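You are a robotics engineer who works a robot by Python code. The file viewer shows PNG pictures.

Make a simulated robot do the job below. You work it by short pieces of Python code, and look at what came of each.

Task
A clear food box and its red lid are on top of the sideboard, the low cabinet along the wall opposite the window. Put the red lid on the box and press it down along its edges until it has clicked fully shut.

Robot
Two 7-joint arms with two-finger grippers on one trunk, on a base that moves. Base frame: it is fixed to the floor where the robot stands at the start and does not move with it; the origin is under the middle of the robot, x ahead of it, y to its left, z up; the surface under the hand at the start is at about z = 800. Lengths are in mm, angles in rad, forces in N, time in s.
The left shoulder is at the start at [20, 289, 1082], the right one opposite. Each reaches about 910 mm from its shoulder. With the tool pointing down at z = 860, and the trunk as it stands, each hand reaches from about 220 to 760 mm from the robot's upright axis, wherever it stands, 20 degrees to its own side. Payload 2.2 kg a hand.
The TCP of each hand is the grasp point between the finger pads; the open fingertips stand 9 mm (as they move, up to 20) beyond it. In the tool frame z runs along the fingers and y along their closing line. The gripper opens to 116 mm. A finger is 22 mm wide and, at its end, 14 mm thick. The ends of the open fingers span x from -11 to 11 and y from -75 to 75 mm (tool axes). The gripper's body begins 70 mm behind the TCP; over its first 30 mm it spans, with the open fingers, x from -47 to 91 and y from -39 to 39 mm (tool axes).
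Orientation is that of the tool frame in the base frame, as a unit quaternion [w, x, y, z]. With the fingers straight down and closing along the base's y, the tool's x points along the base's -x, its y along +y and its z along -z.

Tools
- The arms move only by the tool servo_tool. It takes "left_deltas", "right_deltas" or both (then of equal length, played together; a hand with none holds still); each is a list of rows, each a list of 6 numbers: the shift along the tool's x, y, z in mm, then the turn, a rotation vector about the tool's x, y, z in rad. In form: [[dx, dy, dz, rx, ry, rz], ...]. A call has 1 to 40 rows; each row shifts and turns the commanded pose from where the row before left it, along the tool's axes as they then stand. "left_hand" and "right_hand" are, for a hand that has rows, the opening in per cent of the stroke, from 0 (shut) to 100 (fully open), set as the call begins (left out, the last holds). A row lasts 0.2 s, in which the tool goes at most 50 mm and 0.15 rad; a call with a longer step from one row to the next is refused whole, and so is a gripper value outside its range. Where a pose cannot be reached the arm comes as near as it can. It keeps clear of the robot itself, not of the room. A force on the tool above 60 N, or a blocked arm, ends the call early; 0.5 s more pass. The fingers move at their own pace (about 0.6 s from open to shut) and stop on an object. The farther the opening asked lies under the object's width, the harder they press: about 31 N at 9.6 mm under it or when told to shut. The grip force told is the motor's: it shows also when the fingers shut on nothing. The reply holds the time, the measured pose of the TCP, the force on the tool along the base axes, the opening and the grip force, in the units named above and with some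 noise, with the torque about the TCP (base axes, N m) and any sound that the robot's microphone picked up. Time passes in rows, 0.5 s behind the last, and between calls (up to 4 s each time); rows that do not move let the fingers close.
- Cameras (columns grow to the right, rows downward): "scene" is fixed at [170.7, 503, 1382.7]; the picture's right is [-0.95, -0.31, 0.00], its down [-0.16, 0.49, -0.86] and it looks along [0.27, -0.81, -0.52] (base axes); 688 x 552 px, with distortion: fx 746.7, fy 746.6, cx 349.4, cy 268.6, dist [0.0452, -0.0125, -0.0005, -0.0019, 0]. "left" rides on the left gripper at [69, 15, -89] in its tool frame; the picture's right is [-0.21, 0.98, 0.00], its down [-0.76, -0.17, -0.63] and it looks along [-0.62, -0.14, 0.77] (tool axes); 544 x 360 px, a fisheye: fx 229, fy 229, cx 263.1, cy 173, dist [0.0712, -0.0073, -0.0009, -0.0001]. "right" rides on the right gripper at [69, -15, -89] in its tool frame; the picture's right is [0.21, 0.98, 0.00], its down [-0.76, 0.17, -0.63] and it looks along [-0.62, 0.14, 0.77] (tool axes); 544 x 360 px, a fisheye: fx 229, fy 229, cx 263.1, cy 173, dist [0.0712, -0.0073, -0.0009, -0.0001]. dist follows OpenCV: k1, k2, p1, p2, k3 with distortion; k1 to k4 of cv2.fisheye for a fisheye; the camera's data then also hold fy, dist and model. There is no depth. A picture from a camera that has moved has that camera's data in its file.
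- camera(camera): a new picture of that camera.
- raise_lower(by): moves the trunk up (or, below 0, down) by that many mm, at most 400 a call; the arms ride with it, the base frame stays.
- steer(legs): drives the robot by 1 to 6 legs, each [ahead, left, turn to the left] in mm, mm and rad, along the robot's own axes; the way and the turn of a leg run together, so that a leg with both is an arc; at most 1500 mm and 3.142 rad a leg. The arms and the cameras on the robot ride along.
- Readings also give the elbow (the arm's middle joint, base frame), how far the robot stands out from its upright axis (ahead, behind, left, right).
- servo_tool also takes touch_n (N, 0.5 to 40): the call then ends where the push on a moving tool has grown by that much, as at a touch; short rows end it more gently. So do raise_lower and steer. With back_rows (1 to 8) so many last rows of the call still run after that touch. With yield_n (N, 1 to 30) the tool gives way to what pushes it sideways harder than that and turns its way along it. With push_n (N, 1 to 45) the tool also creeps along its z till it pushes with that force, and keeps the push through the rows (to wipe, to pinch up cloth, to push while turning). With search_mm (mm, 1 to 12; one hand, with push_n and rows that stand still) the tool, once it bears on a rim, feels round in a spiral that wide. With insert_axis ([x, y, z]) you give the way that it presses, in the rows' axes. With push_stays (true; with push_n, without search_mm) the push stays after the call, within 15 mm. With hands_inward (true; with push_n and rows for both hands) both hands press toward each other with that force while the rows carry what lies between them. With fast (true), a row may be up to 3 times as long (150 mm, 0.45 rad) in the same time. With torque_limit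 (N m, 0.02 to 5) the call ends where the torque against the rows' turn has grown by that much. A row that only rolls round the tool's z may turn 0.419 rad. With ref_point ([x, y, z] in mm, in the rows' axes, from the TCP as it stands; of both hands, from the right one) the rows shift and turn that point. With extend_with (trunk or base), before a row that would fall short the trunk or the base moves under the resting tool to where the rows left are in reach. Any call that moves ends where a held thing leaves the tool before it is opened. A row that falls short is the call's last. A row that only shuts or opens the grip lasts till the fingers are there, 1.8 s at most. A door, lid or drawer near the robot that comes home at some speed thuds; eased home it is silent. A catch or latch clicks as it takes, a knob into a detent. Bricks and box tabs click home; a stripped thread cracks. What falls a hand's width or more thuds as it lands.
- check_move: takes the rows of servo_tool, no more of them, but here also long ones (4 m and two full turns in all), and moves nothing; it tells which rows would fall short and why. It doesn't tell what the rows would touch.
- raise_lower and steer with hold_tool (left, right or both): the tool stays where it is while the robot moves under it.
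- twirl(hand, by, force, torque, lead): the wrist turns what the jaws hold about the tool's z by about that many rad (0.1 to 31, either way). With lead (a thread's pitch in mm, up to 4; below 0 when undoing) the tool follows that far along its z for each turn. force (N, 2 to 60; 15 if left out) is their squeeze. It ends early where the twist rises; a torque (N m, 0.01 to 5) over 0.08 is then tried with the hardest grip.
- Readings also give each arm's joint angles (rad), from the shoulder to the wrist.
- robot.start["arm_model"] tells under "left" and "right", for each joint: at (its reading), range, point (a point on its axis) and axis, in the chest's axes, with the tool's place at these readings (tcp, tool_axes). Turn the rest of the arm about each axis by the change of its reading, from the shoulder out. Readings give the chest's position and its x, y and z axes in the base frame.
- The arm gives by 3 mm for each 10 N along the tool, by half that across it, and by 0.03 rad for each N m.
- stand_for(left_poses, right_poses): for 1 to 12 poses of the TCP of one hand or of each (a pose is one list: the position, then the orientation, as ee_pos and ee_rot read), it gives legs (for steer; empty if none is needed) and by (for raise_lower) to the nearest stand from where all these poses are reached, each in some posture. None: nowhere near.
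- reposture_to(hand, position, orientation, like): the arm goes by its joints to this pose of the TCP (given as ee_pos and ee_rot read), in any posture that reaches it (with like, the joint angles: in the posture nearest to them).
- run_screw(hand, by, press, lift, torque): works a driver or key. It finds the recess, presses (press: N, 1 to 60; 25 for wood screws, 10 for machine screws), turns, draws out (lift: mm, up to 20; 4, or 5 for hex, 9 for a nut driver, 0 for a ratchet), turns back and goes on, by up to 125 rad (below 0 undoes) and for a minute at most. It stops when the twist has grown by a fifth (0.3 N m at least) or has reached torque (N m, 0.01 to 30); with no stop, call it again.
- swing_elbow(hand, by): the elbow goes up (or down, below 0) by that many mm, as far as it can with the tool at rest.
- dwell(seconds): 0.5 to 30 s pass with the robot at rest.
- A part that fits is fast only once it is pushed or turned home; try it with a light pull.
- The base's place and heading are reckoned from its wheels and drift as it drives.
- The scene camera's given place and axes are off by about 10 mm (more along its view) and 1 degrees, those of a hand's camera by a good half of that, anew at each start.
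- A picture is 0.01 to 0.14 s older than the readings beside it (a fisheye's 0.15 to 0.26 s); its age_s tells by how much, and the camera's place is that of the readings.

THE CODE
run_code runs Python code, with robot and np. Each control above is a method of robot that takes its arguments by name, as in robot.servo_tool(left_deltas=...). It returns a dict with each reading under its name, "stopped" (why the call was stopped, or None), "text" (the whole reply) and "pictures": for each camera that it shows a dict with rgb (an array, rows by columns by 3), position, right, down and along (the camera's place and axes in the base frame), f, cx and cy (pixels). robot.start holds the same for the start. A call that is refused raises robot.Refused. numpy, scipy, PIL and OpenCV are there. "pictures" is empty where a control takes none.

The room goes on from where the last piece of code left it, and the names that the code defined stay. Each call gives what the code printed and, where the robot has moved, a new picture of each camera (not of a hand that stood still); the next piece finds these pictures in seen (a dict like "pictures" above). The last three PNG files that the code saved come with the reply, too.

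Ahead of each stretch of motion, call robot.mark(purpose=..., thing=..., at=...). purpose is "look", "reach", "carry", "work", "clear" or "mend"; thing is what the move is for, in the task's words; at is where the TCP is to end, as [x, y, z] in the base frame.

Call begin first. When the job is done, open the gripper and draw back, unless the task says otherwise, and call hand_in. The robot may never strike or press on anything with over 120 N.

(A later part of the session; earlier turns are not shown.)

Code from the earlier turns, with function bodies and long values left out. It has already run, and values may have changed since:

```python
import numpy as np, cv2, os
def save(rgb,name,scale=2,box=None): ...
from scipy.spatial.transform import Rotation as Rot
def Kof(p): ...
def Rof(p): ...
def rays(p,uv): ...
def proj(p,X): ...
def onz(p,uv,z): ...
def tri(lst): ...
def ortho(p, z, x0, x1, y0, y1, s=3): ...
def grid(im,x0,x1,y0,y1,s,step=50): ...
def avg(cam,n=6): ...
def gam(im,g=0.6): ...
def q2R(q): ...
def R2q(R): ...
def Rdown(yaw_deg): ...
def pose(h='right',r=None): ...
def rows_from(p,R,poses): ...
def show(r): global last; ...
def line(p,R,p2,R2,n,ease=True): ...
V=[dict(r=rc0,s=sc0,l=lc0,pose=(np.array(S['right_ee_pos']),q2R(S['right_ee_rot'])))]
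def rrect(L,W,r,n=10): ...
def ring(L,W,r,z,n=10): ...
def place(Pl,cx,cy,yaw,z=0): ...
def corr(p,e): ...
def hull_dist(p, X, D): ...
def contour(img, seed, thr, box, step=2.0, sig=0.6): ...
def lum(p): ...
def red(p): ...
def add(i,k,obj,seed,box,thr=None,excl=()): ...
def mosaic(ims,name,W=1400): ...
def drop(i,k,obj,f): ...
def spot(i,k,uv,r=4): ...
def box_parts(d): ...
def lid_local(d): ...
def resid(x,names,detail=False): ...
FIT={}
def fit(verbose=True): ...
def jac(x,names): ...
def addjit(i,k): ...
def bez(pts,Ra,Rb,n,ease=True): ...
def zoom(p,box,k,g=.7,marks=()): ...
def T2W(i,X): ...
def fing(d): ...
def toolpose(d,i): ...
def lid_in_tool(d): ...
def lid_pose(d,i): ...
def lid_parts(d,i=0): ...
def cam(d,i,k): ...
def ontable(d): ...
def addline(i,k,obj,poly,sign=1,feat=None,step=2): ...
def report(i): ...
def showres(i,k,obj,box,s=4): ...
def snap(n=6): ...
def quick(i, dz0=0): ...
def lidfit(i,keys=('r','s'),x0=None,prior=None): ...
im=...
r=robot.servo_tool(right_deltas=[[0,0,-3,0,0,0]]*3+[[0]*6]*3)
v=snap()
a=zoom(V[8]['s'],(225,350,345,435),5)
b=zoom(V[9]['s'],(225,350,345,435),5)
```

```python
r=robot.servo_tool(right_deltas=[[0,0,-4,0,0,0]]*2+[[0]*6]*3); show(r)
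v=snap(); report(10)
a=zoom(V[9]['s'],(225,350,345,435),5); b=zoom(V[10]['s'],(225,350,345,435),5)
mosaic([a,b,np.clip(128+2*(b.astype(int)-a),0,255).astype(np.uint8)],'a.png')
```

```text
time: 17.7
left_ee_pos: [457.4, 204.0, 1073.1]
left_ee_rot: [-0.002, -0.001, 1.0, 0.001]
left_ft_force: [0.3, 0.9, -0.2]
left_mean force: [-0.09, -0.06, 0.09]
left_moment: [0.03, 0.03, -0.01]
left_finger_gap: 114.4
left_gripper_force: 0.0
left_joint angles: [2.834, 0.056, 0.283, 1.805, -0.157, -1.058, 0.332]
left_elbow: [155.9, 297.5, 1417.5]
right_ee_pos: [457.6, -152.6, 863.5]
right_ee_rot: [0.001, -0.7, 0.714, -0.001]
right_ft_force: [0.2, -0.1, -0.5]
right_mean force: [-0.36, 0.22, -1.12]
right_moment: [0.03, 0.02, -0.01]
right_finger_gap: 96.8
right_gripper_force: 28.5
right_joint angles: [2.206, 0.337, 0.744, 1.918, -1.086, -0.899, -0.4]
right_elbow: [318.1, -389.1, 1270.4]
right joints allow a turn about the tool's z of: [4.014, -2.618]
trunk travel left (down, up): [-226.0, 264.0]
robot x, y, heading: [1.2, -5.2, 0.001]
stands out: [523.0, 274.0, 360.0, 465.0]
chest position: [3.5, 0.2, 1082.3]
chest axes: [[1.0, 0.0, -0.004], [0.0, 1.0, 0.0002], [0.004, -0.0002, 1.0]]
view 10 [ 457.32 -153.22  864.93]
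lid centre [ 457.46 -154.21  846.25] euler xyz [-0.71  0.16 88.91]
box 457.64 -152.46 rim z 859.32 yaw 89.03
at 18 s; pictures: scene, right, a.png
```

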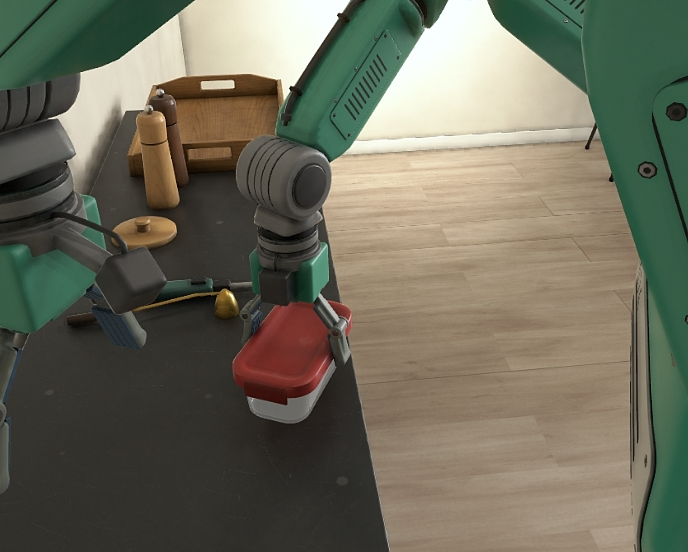

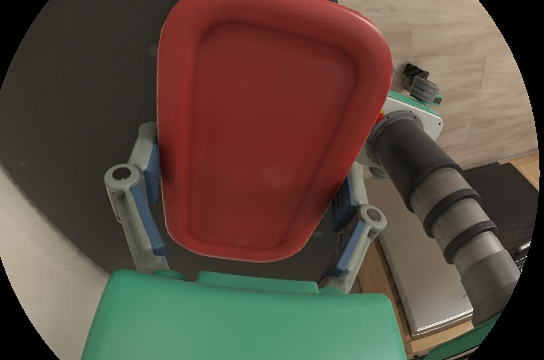

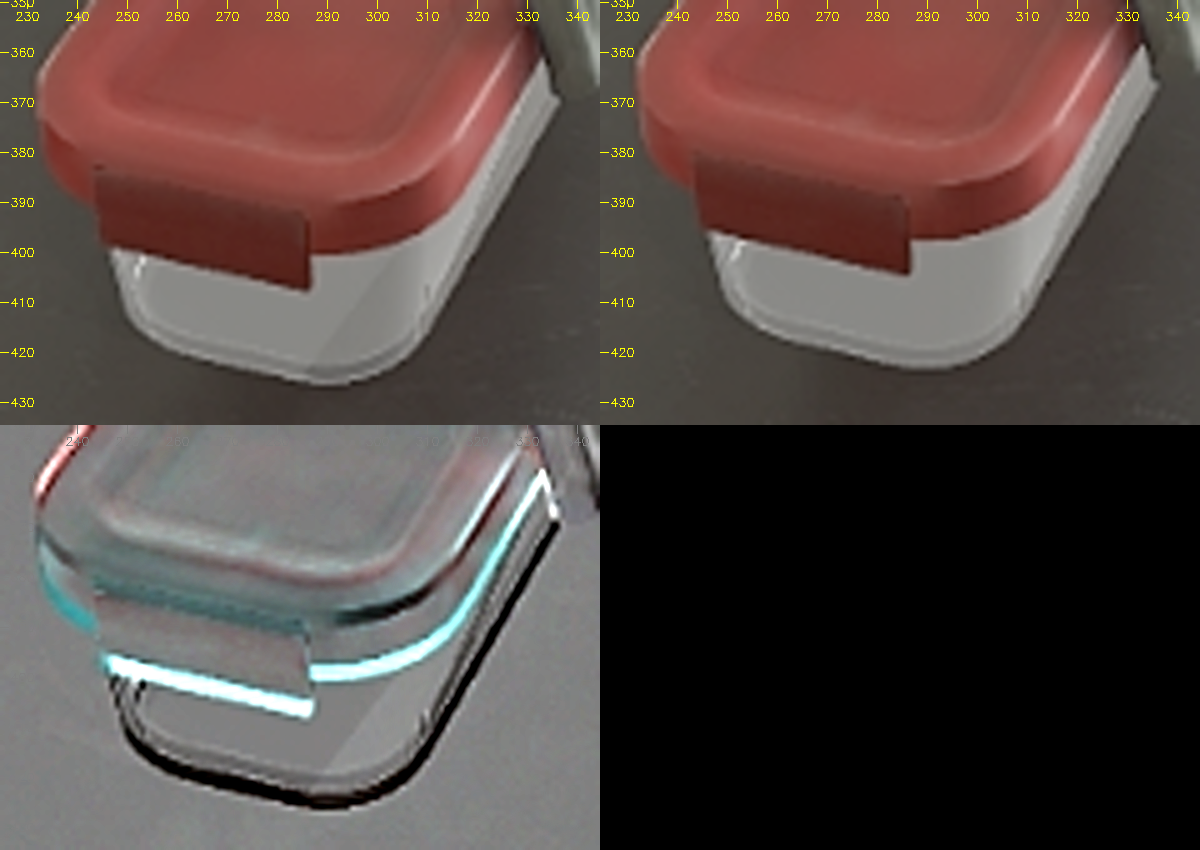

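```python
robot.mark(purpose='carry',thing='food box with its red lid',at=[457.6,-152.7,860])
r=robot.servo_tool(right_deltas=[[0,0,2.2,0,0,0]]*2); show(r)
assert r['stopped'] is None
C=np.array([457.3,-152.5,0]); ax=np.array([np.cos(np.radians(89)),np.sin(np.radians(89)),0]); Rb=Rdown(89)
p,R=pose()
robot.mark(purpose='clear',thing='red lid',at=[457,-160,894])
r=robot.servo_tool(right_deltas=rows_from(p,R,[(p,R),(p,R),(p+[0,0,8],R),(p+[0,0,22],R),(p+[0,0,34]-8*ax,R)]),right_hand=100); show(r)
v=snap()
mosaic([zoom(v['s'],(215,270,365,435),6)],'a.png',1500)
```

```text
time: 18.3
left_ee_pos: [457.5, 204.0, 1073.1]
left_ee_rot: [-0.002, -0.001, 1.0, 0.001]
left_ft_force: [-0.7, 0.2, -0.6]
left_moment: [0.01, 0.0, 0.02]
left_finger_gap: 114.4
left_gripper_force: 0.0
left_joint angles: [2.834, 0.056, 0.283, 1.805, -0.157, -1.058, 0.332]
left_elbow: [155.9, 297.5, 1417.5]
right_ee_pos: [457.0, -152.5, 860.4]
right_ee_rot: [0.0, -0.7, 0.714, 0.0]
right_ft_force: [0.7, -0.9, 1.0]
right_moment: [0.08, 0.05, -0.01]
right_finger_gap: 96.8
right_gripper_force: 28.5
right_joint angles: [2.201, 0.333, 0.74, 1.916, -1.089, -0.892, -0.398]
right_elbow: [316.1, -388.4, 1268.3]
right joints allow a turn about the tool's z of: [4.014, -2.618]
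trunk travel left (down, up): [-226.0, 264.0]
robot x, y, heading: [1.2, -5.2, 0.001]
stands out: [522.0, 274.0, 360.0, 464.0]
chest position: [3.5, 0.2, 1082.3]
chest axes: [[1.0, 0.0, -0.004], [0.0, 1.0, 0.0002], [0.004, -0.0002, 1.0]]
time: 20.3
left_ee_pos: [457.3, 203.8, 1073.1]
left_ee_rot: [-0.002, -0.001, 1.0, 0.001]
left_ft_force: [0.0, 0.8, -0.5]
left_moment: [0.01, 0.03, 0.01]
left_finger_gap: 114.4
left_gripper_force: 0.1
left_joint angles: [2.834, 0.056, 0.283, 1.805, -0.157, -1.058, 0.332]
left_elbow: [155.9, 297.5, 1417.5]
right_ee_pos: [457.9, -159.9, 894.0]
right_ee_rot: [0.001, -0.7, 0.714, 0.0]
right_ft_force: [-0.6, 0.6, -0.5]
right_moment: [-0.02, 0.02, -0.03]
right_finger_gap: 114.4
right_gripper_force: 0.0
right_joint angles: [2.26, 0.372, 0.759, 1.923, -1.037, -0.949, -0.445]
right_elbow: [302.9, -402.6, 1288.4]
right joints allow a turn about the tool's z of: [4.189, -2.618]
trunk travel left (down, up): [-226.0, 264.0]
robot x, y, heading: [1.2, -5.2, 0.001]
stands out: [533.0, 274.0, 359.0, 478.0]
chest position: [3.3, 0.1, 1082.3]
chest axes: [[1.0, 0.0001, -0.0038], [-0.0001, 1.0, 0.0004], [0.0038, -0.0004, 1.0]]
view 11 [ 456.32 -160.58  893.58]
at 20 s; pictures: scene, right, a.png
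```

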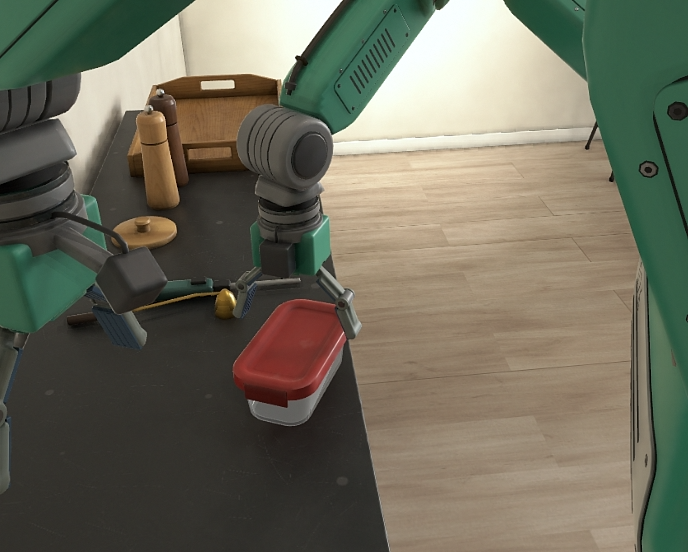

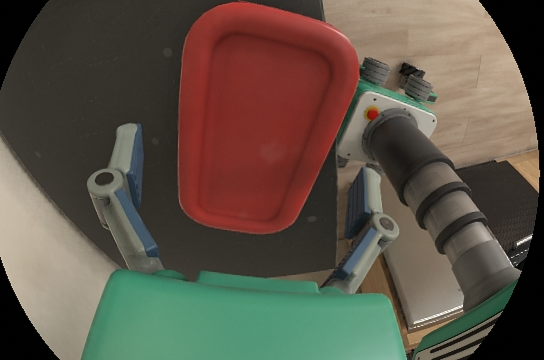

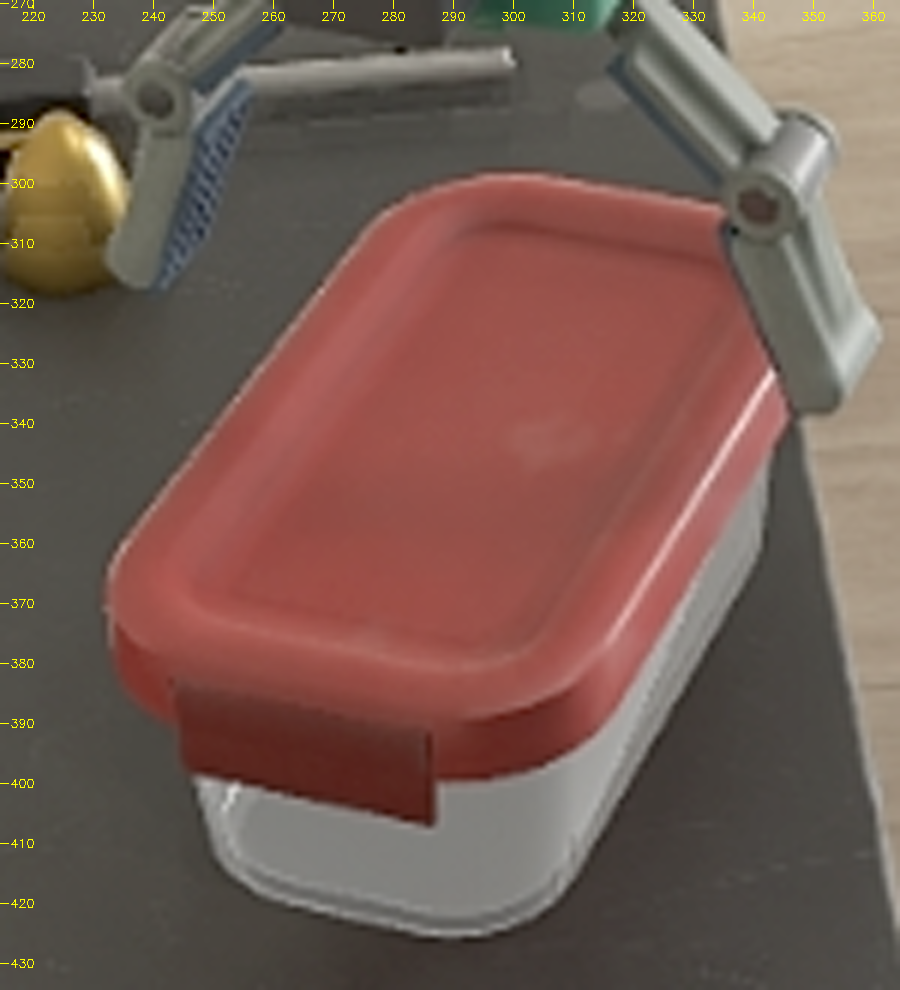

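```python
p,R=pose()
e1=C-69*ax
robot.mark(purpose='reach',thing='red lid',at=[float(e1[0]),float(e1[1]),886])
r=robot.servo_tool(right_deltas=rows_from(p,R,bez([p,e1+[0,8,898],e1+[0,0,889]],R,Rb,5)),right_hand=0); show(r)
assert r['stopped'] is None
robot.mark(purpose='work',thing='red lid',at=[float(e1[0]),float(e1[1]),884])
r=robot.servo_tool(right_deltas=[[0]*6]*6,push_n=35,push_stays=True); show(r)
v=snap()
a=zoom(V[11]['s'],(225,285,360,435),5); b=zoom(v['s'],(225,285,360,435),5)
mosaic([a,b],'a.png')
```

```text
time: 21.8
left_ee_pos: [455.3, 203.8, 1072.5]
left_ee_rot: [-0.002, -0.001, 1.0, 0.001]
left_ft_force: [-0.1, -0.3, 0.7]
left_moment: [-0.02, 0.0, 0.03]
left_finger_gap: 114.4
left_gripper_force: 0.1
left_joint angles: [2.834, 0.056, 0.283, 1.805, -0.157, -1.059, 0.332]
left_elbow: [155.9, 297.5, 1417.5]
right_ee_pos: [453.5, -221.2, 888.3]
right_ee_rot: [0.0, -0.7, 0.714, 0.001]
right_ft_force: [0.0, -0.3, -0.1]
right_moment: [-0.01, 0.0, 0.01]
right_finger_gap: 0.0
right_gripper_force: 24.6
right_joint angles: [2.29, 0.517, 0.693, 1.984, -1.1, -0.962, -0.515]
right_elbow: [281.2, -451.5, 1278.3]
right joints allow a turn about the tool's z of: [4.712, -2.618]
trunk travel left (down, up): [-226.0, 264.0]
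robot x, y, heading: [1.2, -5.2, 0.001]
stands out: [509.0, 274.0, 359.0, 532.0]
chest position: [4.2, -0.4, 1080.3]
chest axes: [[1.0, 0.0, -0.0038], [0.0, 1.0, 0.0008], [0.0038, -0.0008, 1.0]]
time: 23.1
left_ee_pos: [455.2, 203.2, 1072.7]
left_ee_rot: [-0.001, -0.001, 1.0, 0.001]
left_ft_force: [-0.3, -0.4, -0.2]
left_mean force: [-0.3, 0.09, -0.11]
left_moment: [0.02, -0.02, 0.02]
left_finger_gap: 114.4
left_gripper_force: 0.1
left_joint angles: [2.827, 0.056, 0.283, 1.799, -0.157, -1.059, 0.332]
left_elbow: [160.4, 298.4, 1417.9]
right_ee_pos: [454.5, -221.0, 885.8]
right_ee_rot: [-0.001, -0.7, 0.715, -0.006]
right_ft_force: [-1.8, -5.9, 36.3]
right_mean force: [-2.15, -4.51, 23.72]
right_still pressing with: 35
right_moment: [-0.39, 0.15, 0.02]
right_finger_gap: 0.0
right_gripper_force: 25.2
right_joint angles: [2.283, 0.503, 0.684, 1.976, -1.107, -0.955, -0.511]
right_elbow: [283.2, -446.2, 1277.9]
right joints allow a turn about the tool's z of: [4.712, -2.618]
trunk travel left (down, up): [-226.0, 264.0]
robot x, y, heading: [1.1, -5.3, 0.001]
stands out: [507.0, 274.0, 359.0, 527.0]
chest position: [-0.5, 0.3, 1081.5]
chest axes: [[1.0, 0.0, 0.0], [0.0, 1.0, 0.0003], [0.0, -0.0003, 1.0]]
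view 12 [ 454.16 -221.51  886.44]
at 23 s; pictures: scene, right, a.png
```

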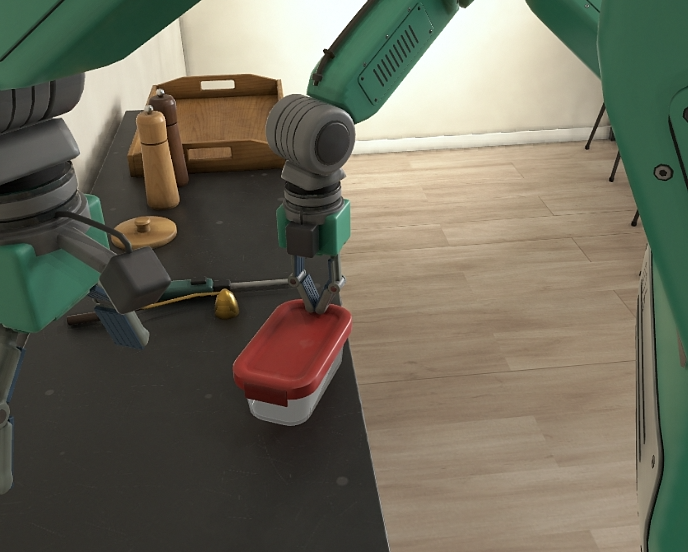

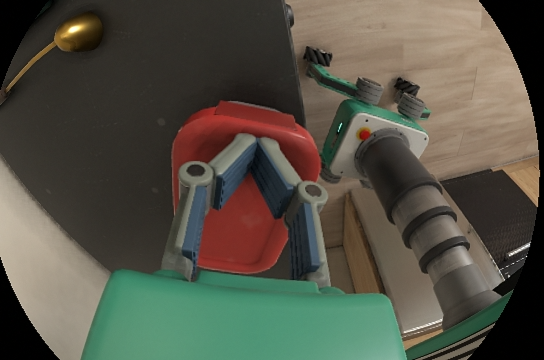

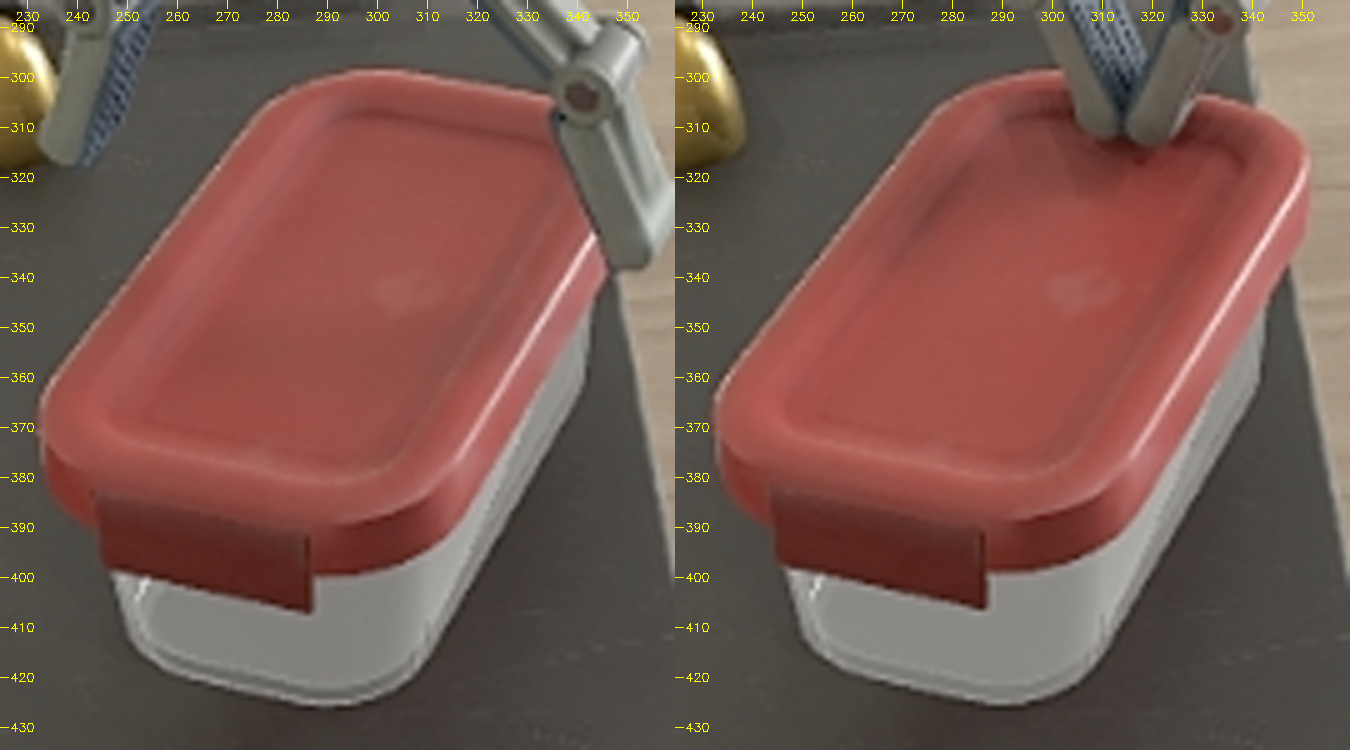

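```python
p,R=pose()
pc=np.array([454.5,-221,870.5]); Rc=Rb   # the commanded pose lies about 15 mm under the pressing tool
e2=C+69*ax
path=[(pc+[0,0,12],Rc),(pc+[0,1,24],Rc)]+bez([pc+[0,1,24],pc+[0,20,32],e2+[0,-12,903],e2+[0,0,890]],Rc,Rc,6)
robot.mark(purpose='reach',thing='red lid',at=[float(e2[0]),float(e2[1]),886])
r=robot.servo_tool(right_deltas=rows_from(pc,Rc,path)); show(r)
assert r['stopped'] is None and np.linalg.norm(pose()[0]-(e2+[0,0,890]))<6
robot.mark(purpose='work',thing='red lid',at=[float(e2[0]),float(e2[1]),885])
r=robot.servo_tool(right_deltas=[[0]*6]*6,push_n=35,push_stays=True); show(r)
v=snap()
a=zoom(V[12]['s'],(225,285,360,435),5); b=zoom(v['s'],(225,285,360,435),5)
mosaic([a,b],'a.png')
```

```text
time: 25.6
left_ee_pos: [456.1, 206.4, 1071.6]
left_ee_rot: [-0.002, -0.001, 1.0, 0.0]
left_ft_force: [-0.7, 0.4, -0.6]
left_moment: [-0.03, -0.03, 0.0]
left_finger_gap: 114.4
left_gripper_force: 0.1
left_joint angles: [2.834, 0.056, 0.283, 1.806, -0.157, -1.058, 0.332]
left_elbow: [160.8, 298.9, 1418.6]
right_ee_pos: [457.9, -86.1, 890.1]
right_ee_rot: [-0.001, -0.7, 0.714, 0.001]
right_ft_force: [-1.1, -0.2, 0.3]
right_moment: [0.0, 0.01, 0.05]
right_finger_gap: 0.0
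right_gripper_force: 25.2
right_joint angles: [2.21, 0.204, 0.84, 1.824, -0.984, -0.953, -0.365]
right_elbow: [322.9, -340.1, 1280.8]
right joints allow a turn about the tool's z of: [3.142, -2.793]
trunk travel left (down, up): [-225.0, 265.0]
robot x, y, heading: [1.2, -5.2, 0.001]
stands out: [509.0, 274.0, 360.0, 410.0]
chest position: [3.5, 0.3, 1083.6]
chest axes: [[1.0, 0.0001, -0.0039], [-0.0001, 1.0, -0.0003], [0.0039, 0.0003, 1.0]]
time: 27.1
left_ee_pos: [453.2, 206.3, 1072.1]
left_ee_rot: [-0.001, -0.001, 1.0, 0.0]
left_ft_force: [0.1, -0.1, 0.7]
left_mean force: [-0.09, -0.34, 0.27]
left_moment: [-0.03, -0.02, -0.01]
left_finger_gap: 114.4
left_gripper_force: 0.1
left_joint angles: [2.827, 0.054, 0.281, 1.801, -0.157, -1.058, 0.332]
left_elbow: [162.5, 299.8, 1420.3]
right_ee_pos: [458.5, -82.5, 885.3]
right_ee_rot: [0.007, -0.7, 0.714, 0.004]
right_ft_force: [-2.6, 1.1, 35.2]
right_mean force: [-1.62, 0.2, 21.97]
right_still pressing with: 35
right_moment: [0.22, 0.08, 0.02]
right_finger_gap: 0.0
right_gripper_force: 24.5
right_joint angles: [2.196, 0.199, 0.831, 1.815, -0.991, -0.929, -0.367]
right_elbow: [324.4, -336.9, 1278.6]
right joints allow a turn about the tool's z of: [3.142, -2.793]
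trunk travel left (down, up): [-225.0, 265.0]
robot x, y, heading: [1.1, -5.2, 0.001]
stands out: [508.0, 274.0, 361.0, 408.0]
chest position: [1.3, 0.5, 1082.3]
chest axes: [[1.0, 0.0, -0.0001], [0.0, 1.0, -0.0012], [0.0001, 0.0012, 1.0]]
view 13 [458.08 -83.06 886.04]
at 27 s; pictures: scene, right, a.png
```

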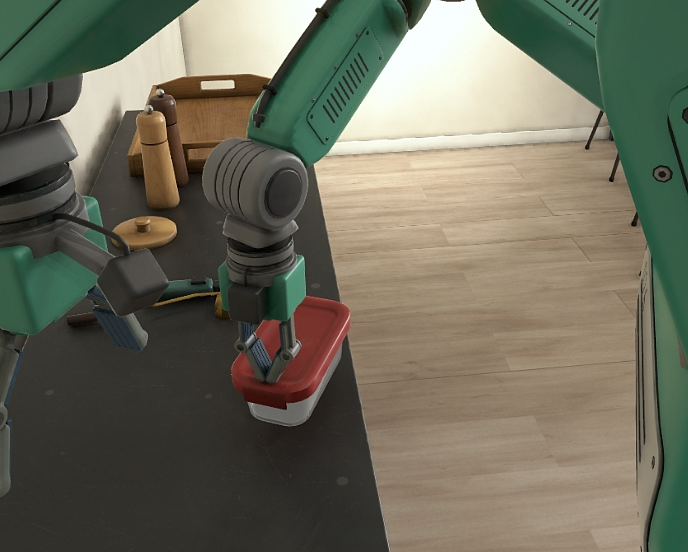

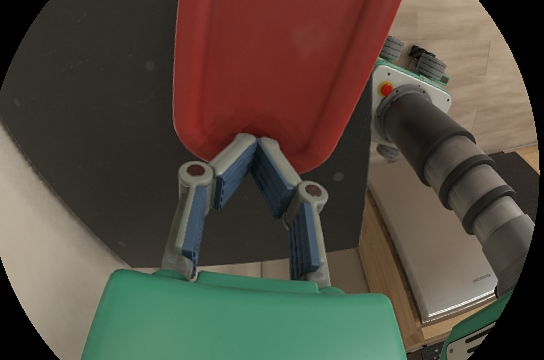

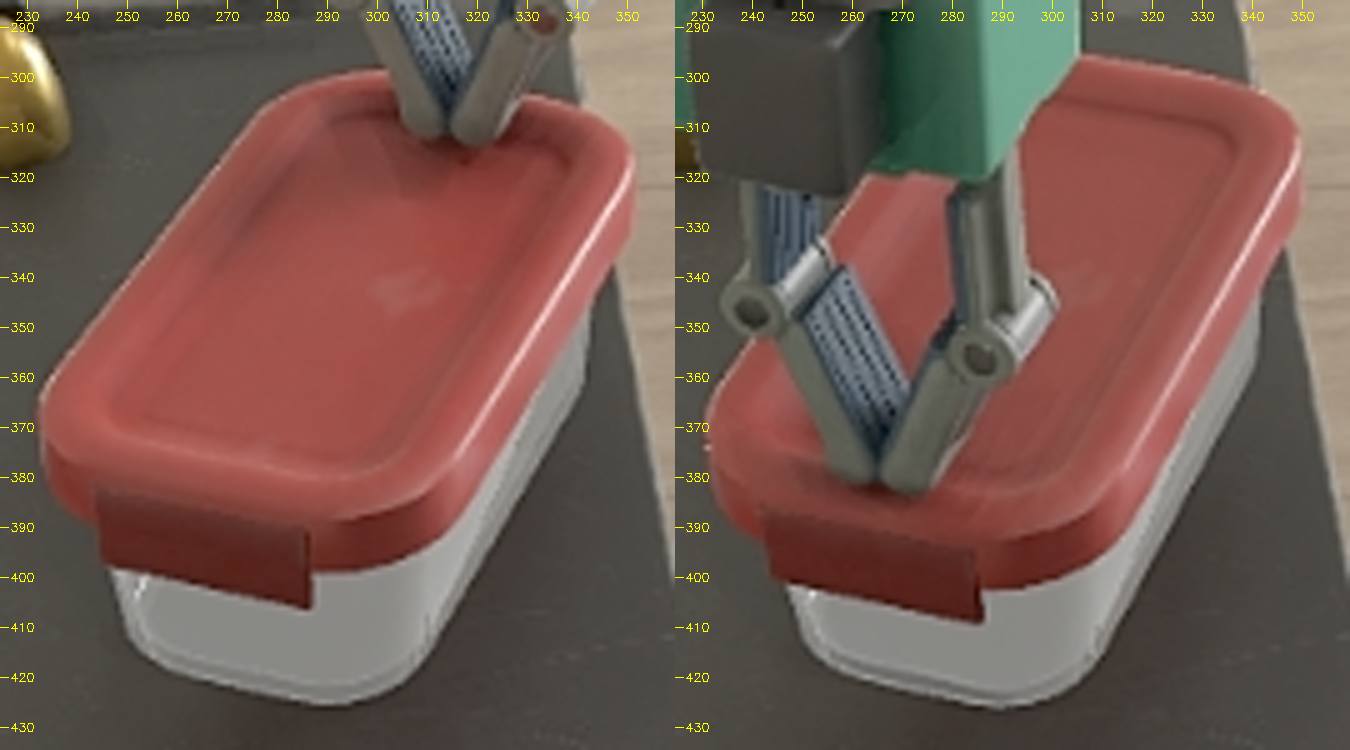

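```python
a=zoom(V[12]['s'],(290,290,360,430),7); b=zoom(V[13]['s'],(290,290,360,430),7)
mosaic([a,b],'a.png')
ims=[add(13,'r','lid',(260,60),(160,0,410,185),thr=45,excl=[(195,125,305,190),(365,0,420,70)]),
     add(13,'s','lid',(300,340),(220,285,358,418),thr=35,excl=[(225,280,312,367),(238,330,300,386),(338,280,360,345)])]
mosaic(ims,'b.png')
x0=(np.array([457,-152,843.]),Rot.from_euler('z',89,degrees=True).as_matrix())
pp,Rr=lidfit(13,x0=x0)
# the box as it would be if it moved rigidly with the lid
p8,R8=lidfit(8); 
d=dict(FIT); d.update(bx=p8[0],by=p8[1],byaw=88.85)
Xb=place(ring(d['bL0'],d['bW0'],d['br0'],1.5,6),d['bx'],d['by'],d['byaw'],d['zt'])
Xm=(Xb-p8)@R8@Rr.T+pp
pc=cam(FIT,0,'s')
mosaic([zoom(V[13]['s'],(240,330,355,432),6,marks=proj(pc,Xm)),zoom(V[13]['s'],(240,330,355,432),6,marks=proj(pc,Xb))],'c.png')
```

```text
13 ('r', 's') lid [ 457.85 -150.89  844.85] [7.000e-02 3.370e+00 8.899e+01] rms 0.18 sd [0.05 0.09 0.08 0.09 0.18 0.09]
   skirt bottom z at +y end, -y end, -x side, +x side [848.9 858.8 853.9 853.8]
8 ('r', 's') lid [ 456.85 -152.45  840.87] [ 0.1  -0.16 88.81] rms 1.03 sd [0.03 0.09 0.06 0.06 0.14 0.05]
   skirt bottom z at +y end, -y end, -x side, +x side [850.1 849.6 850.  849.8]
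at 27 s; pictures: a.png, b.png, c.png
```

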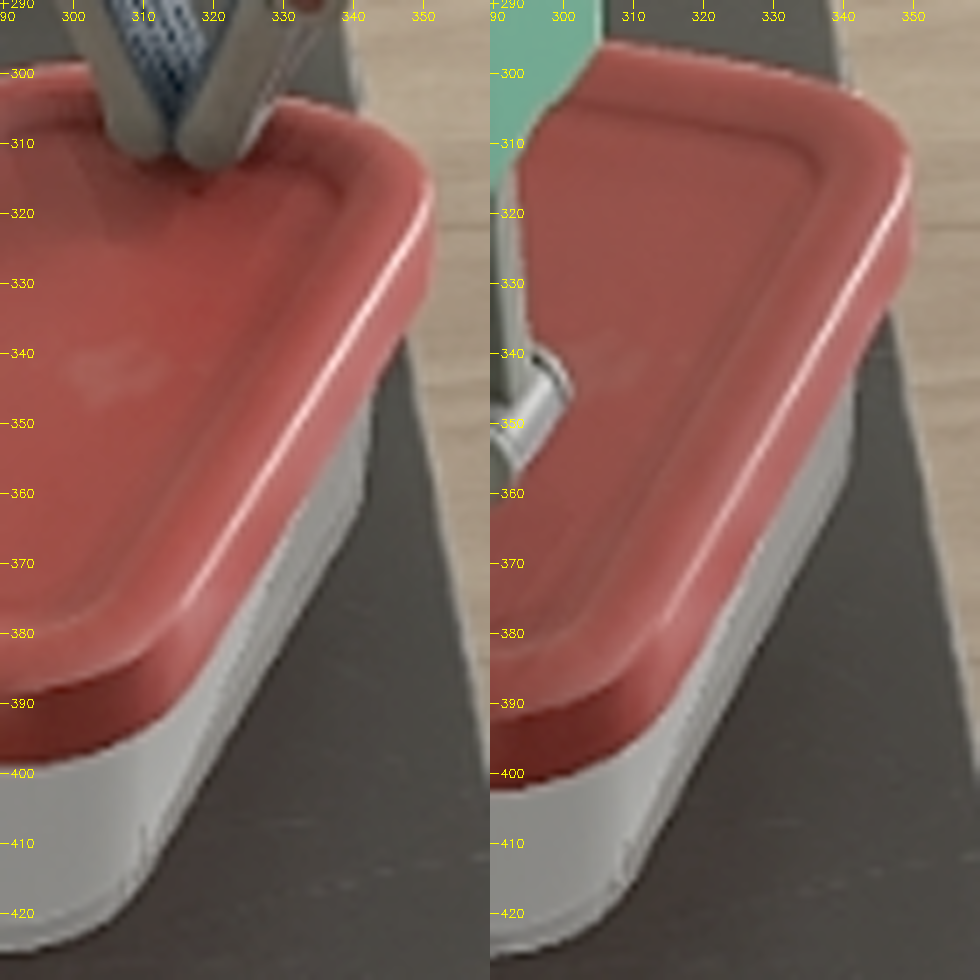

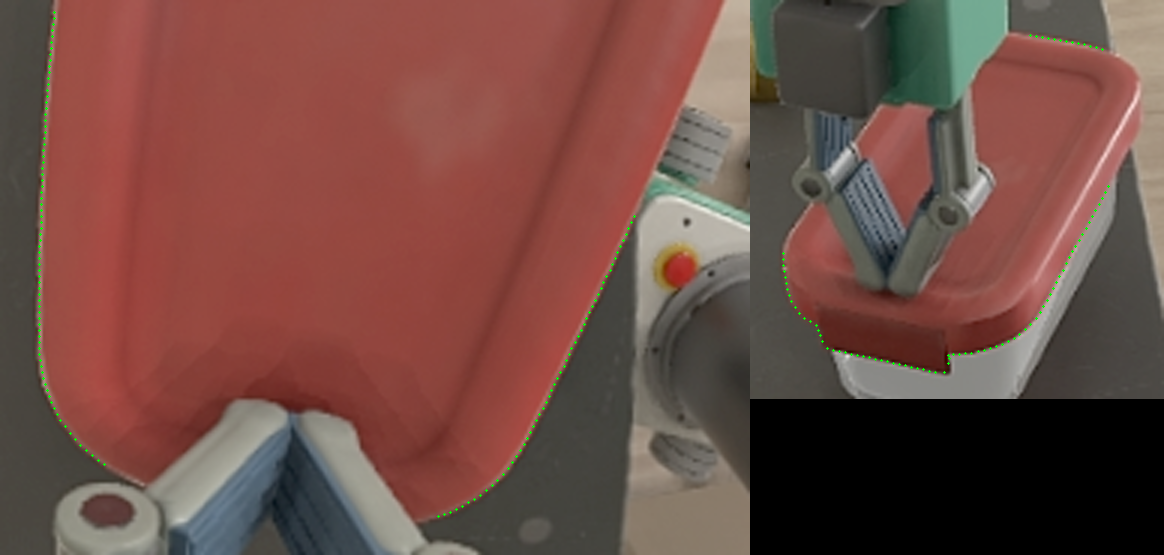

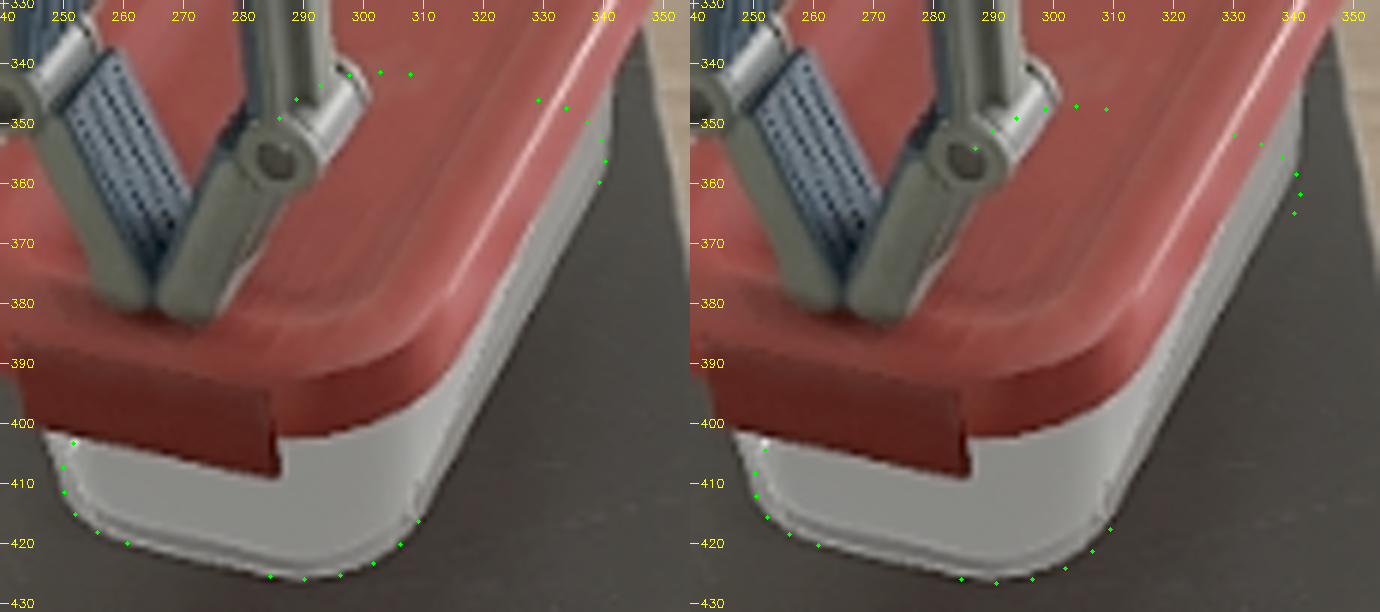

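```python
pc=np.array([458,-85,870.]); Rc=Rb
robot.mark(purpose='clear',thing='red lid',at=[435,-150,985])
path=[(pc+[0,-0.6*k,3.6*k],Rc) for k in range(1,6)]+[(pc+[0,-3,25],Rc),(pc+[0,-4,36],Rc)]
r=robot.servo_tool(right_deltas=rows_from(pc,Rc,path)); show(r)
assert r['stopped'] is None
p,R=pose()
r=robot.servo_tool(right_deltas=rows_from(p,R,bez([p,p+[0,-10,50],(435,-170,985)],R,Rb,6)),right_hand=100); show(r)
v=snap()
a=zoom(V[11]['s'],(225,285,360,435),5); b=zoom(v['s'],(225,285,360,435),5)
mosaic([a,b],'a.png')
save(gam(v['r']['rgb'],.7),'b.png',2.5)
```

```text
time: 29.5
left_ee_pos: [456.6, 204.8, 1073.1]
left_ee_rot: [-0.002, -0.001, 1.0, 0.0]
left_ft_force: [-1.1, -0.5, -0.5]
left_moment: [-0.03, -0.01, 0.02]
left_finger_gap: 114.4
left_gripper_force: 0.0
left_joint angles: [2.834, 0.056, 0.283, 1.806, -0.157, -1.058, 0.332]
left_elbow: [158.0, 302.7, 1423.7]
right_ee_pos: [458.3, -88.8, 905.9]
right_ee_rot: [-0.003, -0.7, 0.714, 0.0]
right_ft_force: [-0.2, -0.4, 0.3]
right_moment: [-0.01, 0.03, 0.01]
right_finger_gap: 0.0
right_gripper_force: 24.9
right_joint angles: [2.239, 0.211, 0.841, 1.822, -0.949, -0.976, -0.389]
right_elbow: [314.4, -340.5, 1289.7]
right joints allow a turn about the tool's z of: [3.316, -2.793]
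trunk travel left (down, up): [-226.0, 264.0]
robot x, y, heading: [1.2, -5.2, 0.001]
stands out: [510.0, 274.0, 360.0, 413.0]
chest position: [3.3, 0.1, 1081.2]
chest axes: [[1.0, 0.0, -0.0039], [0.0, 1.0, -0.0002], [0.0039, 0.0002, 1.0]]
time: 31.9
left_ee_pos: [455.8, 204.2, 1072.0]
left_ee_rot: [-0.002, -0.001, 1.0, 0.001]
left_ft_force: [-0.1, -0.1, 1.1]
left_moment: [0.0, 0.05, -0.01]
left_finger_gap: 114.4
left_gripper_force: 0.1
left_joint angles: [2.833, 0.056, 0.283, 1.805, -0.157, -1.058, 0.332]
left_elbow: [158.8, 298.0, 1420.2]
right_ee_pos: [433.6, -170.6, 984.7]
right_ee_rot: [0.002, -0.7, 0.714, 0.0]
right_ft_force: [-0.9, -1.0, -0.5]
right_moment: [-0.01, 0.0, 0.0]
right_finger_gap: 114.4
right_gripper_force: 0.0
right_joint angles: [2.428, 0.464, 0.84, 1.969, -0.918, -1.117, -0.487]
right_elbow: [253.2, -432.0, 1324.2]
right joints allow a turn about the tool's z of: [4.189, -2.618]
trunk travel left (down, up): [-226.0, 264.0]
robot x, y, heading: [1.2, -5.2, 0.001]
stands out: [509.0, 274.0, 359.0, 510.0]
chest position: [4.5, -1.0, 1081.2]
chest axes: [[1.0, 0.0, -0.0036], [0.0, 1.0, 0.0005], [0.0036, -0.0005, 1.0]]
view 14 [ 432.94 -171.01  984.33]
at 32 s; pictures: scene, right, a.png, b.png
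```

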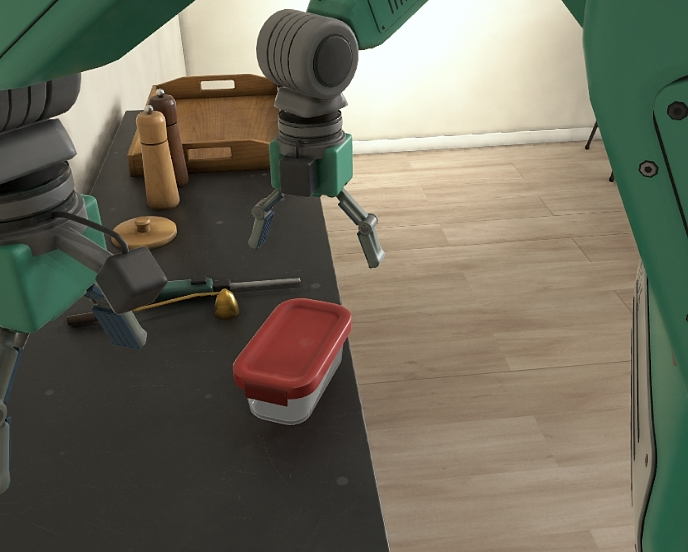

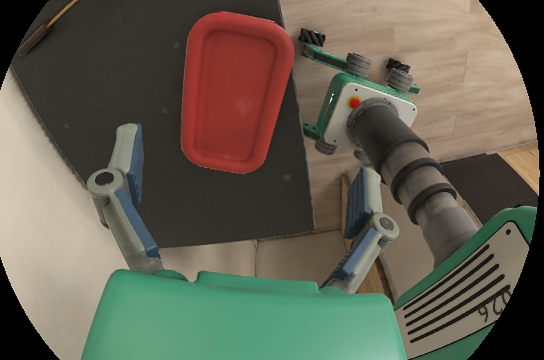

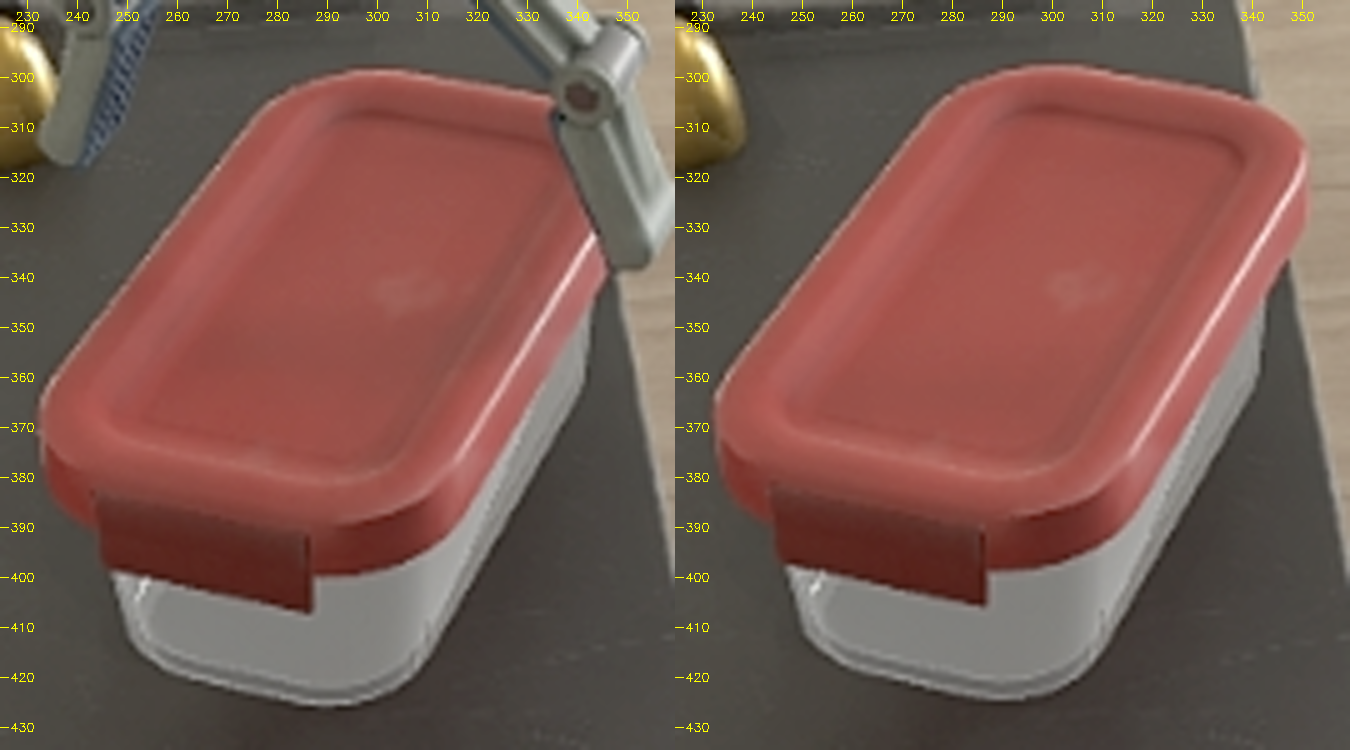

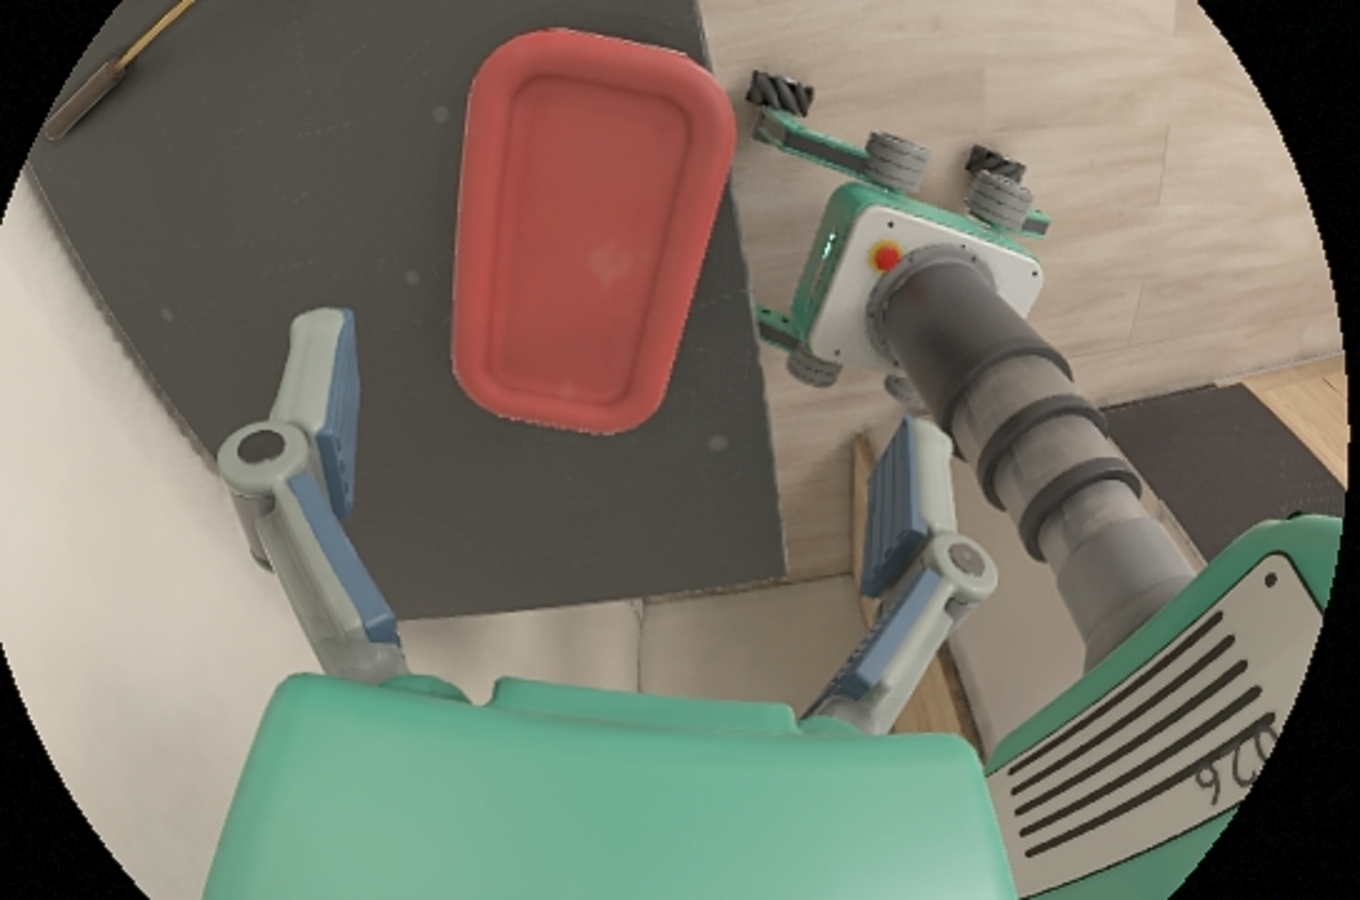

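```python
ims=[add(14,'r','lid',(235,90),(170,3,305,185),thr=45,excl=[(280,0,310,75)]),
     add(14,'s','lid',(300,340),(220,285,358,418),thr=35,excl=[(338,280,360,345)])]
mosaic(ims,'a.png')
x0=(np.array([457,-154,841.]),Rot.from_euler('z',89,degrees=True).as_matrix())
lidfit(14,x0=x0); lidfit(14,('s',),x0=x0,prior=np.array([10,10,10,10,10,10.]))
print('rim z',FIT['zt']+FIT['bh'])
```

```text
14 ('r', 's') lid [ 457.39 -155.57  841.48] [ 0.4   0.13 88.83] rms 0.3 sd [0.07 0.07 0.1  0.09 0.2  0.08]
   skirt bottom z at +y end, -y end, -x side, +x side [850.3 850.7 850.8 850.1]
14 ('s',) lid [ 457.08 -153.44  842.68] [ 7.00e-01 -6.00e-02  8.91e+01] rms 0.19 sd [0.68 1.35 1.1  0.14 0.25 0.17]
   skirt bottom z at +y end, -y end, -x side, +x side [851.8 851.6 852.3 851.1]
rim z 859.3153533392872
at 32 s; pictures: a.png
```

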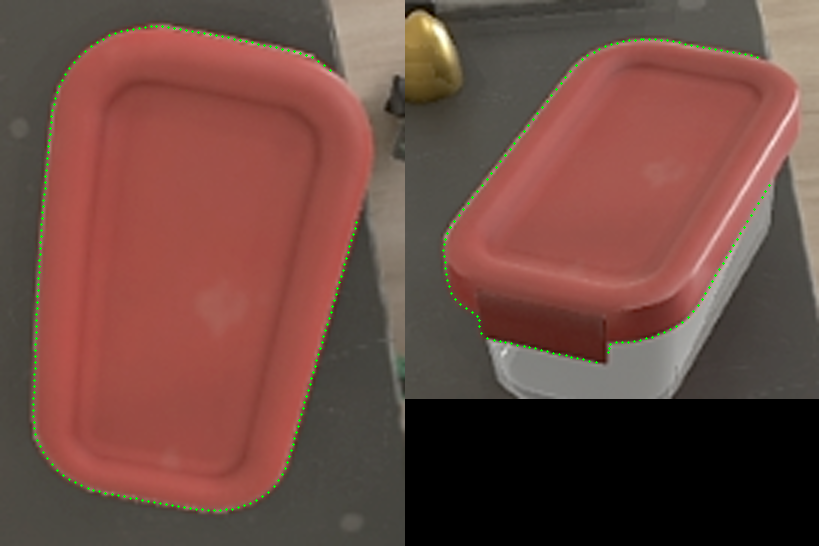

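Request:
hand_in()

```text
Handed in.
```

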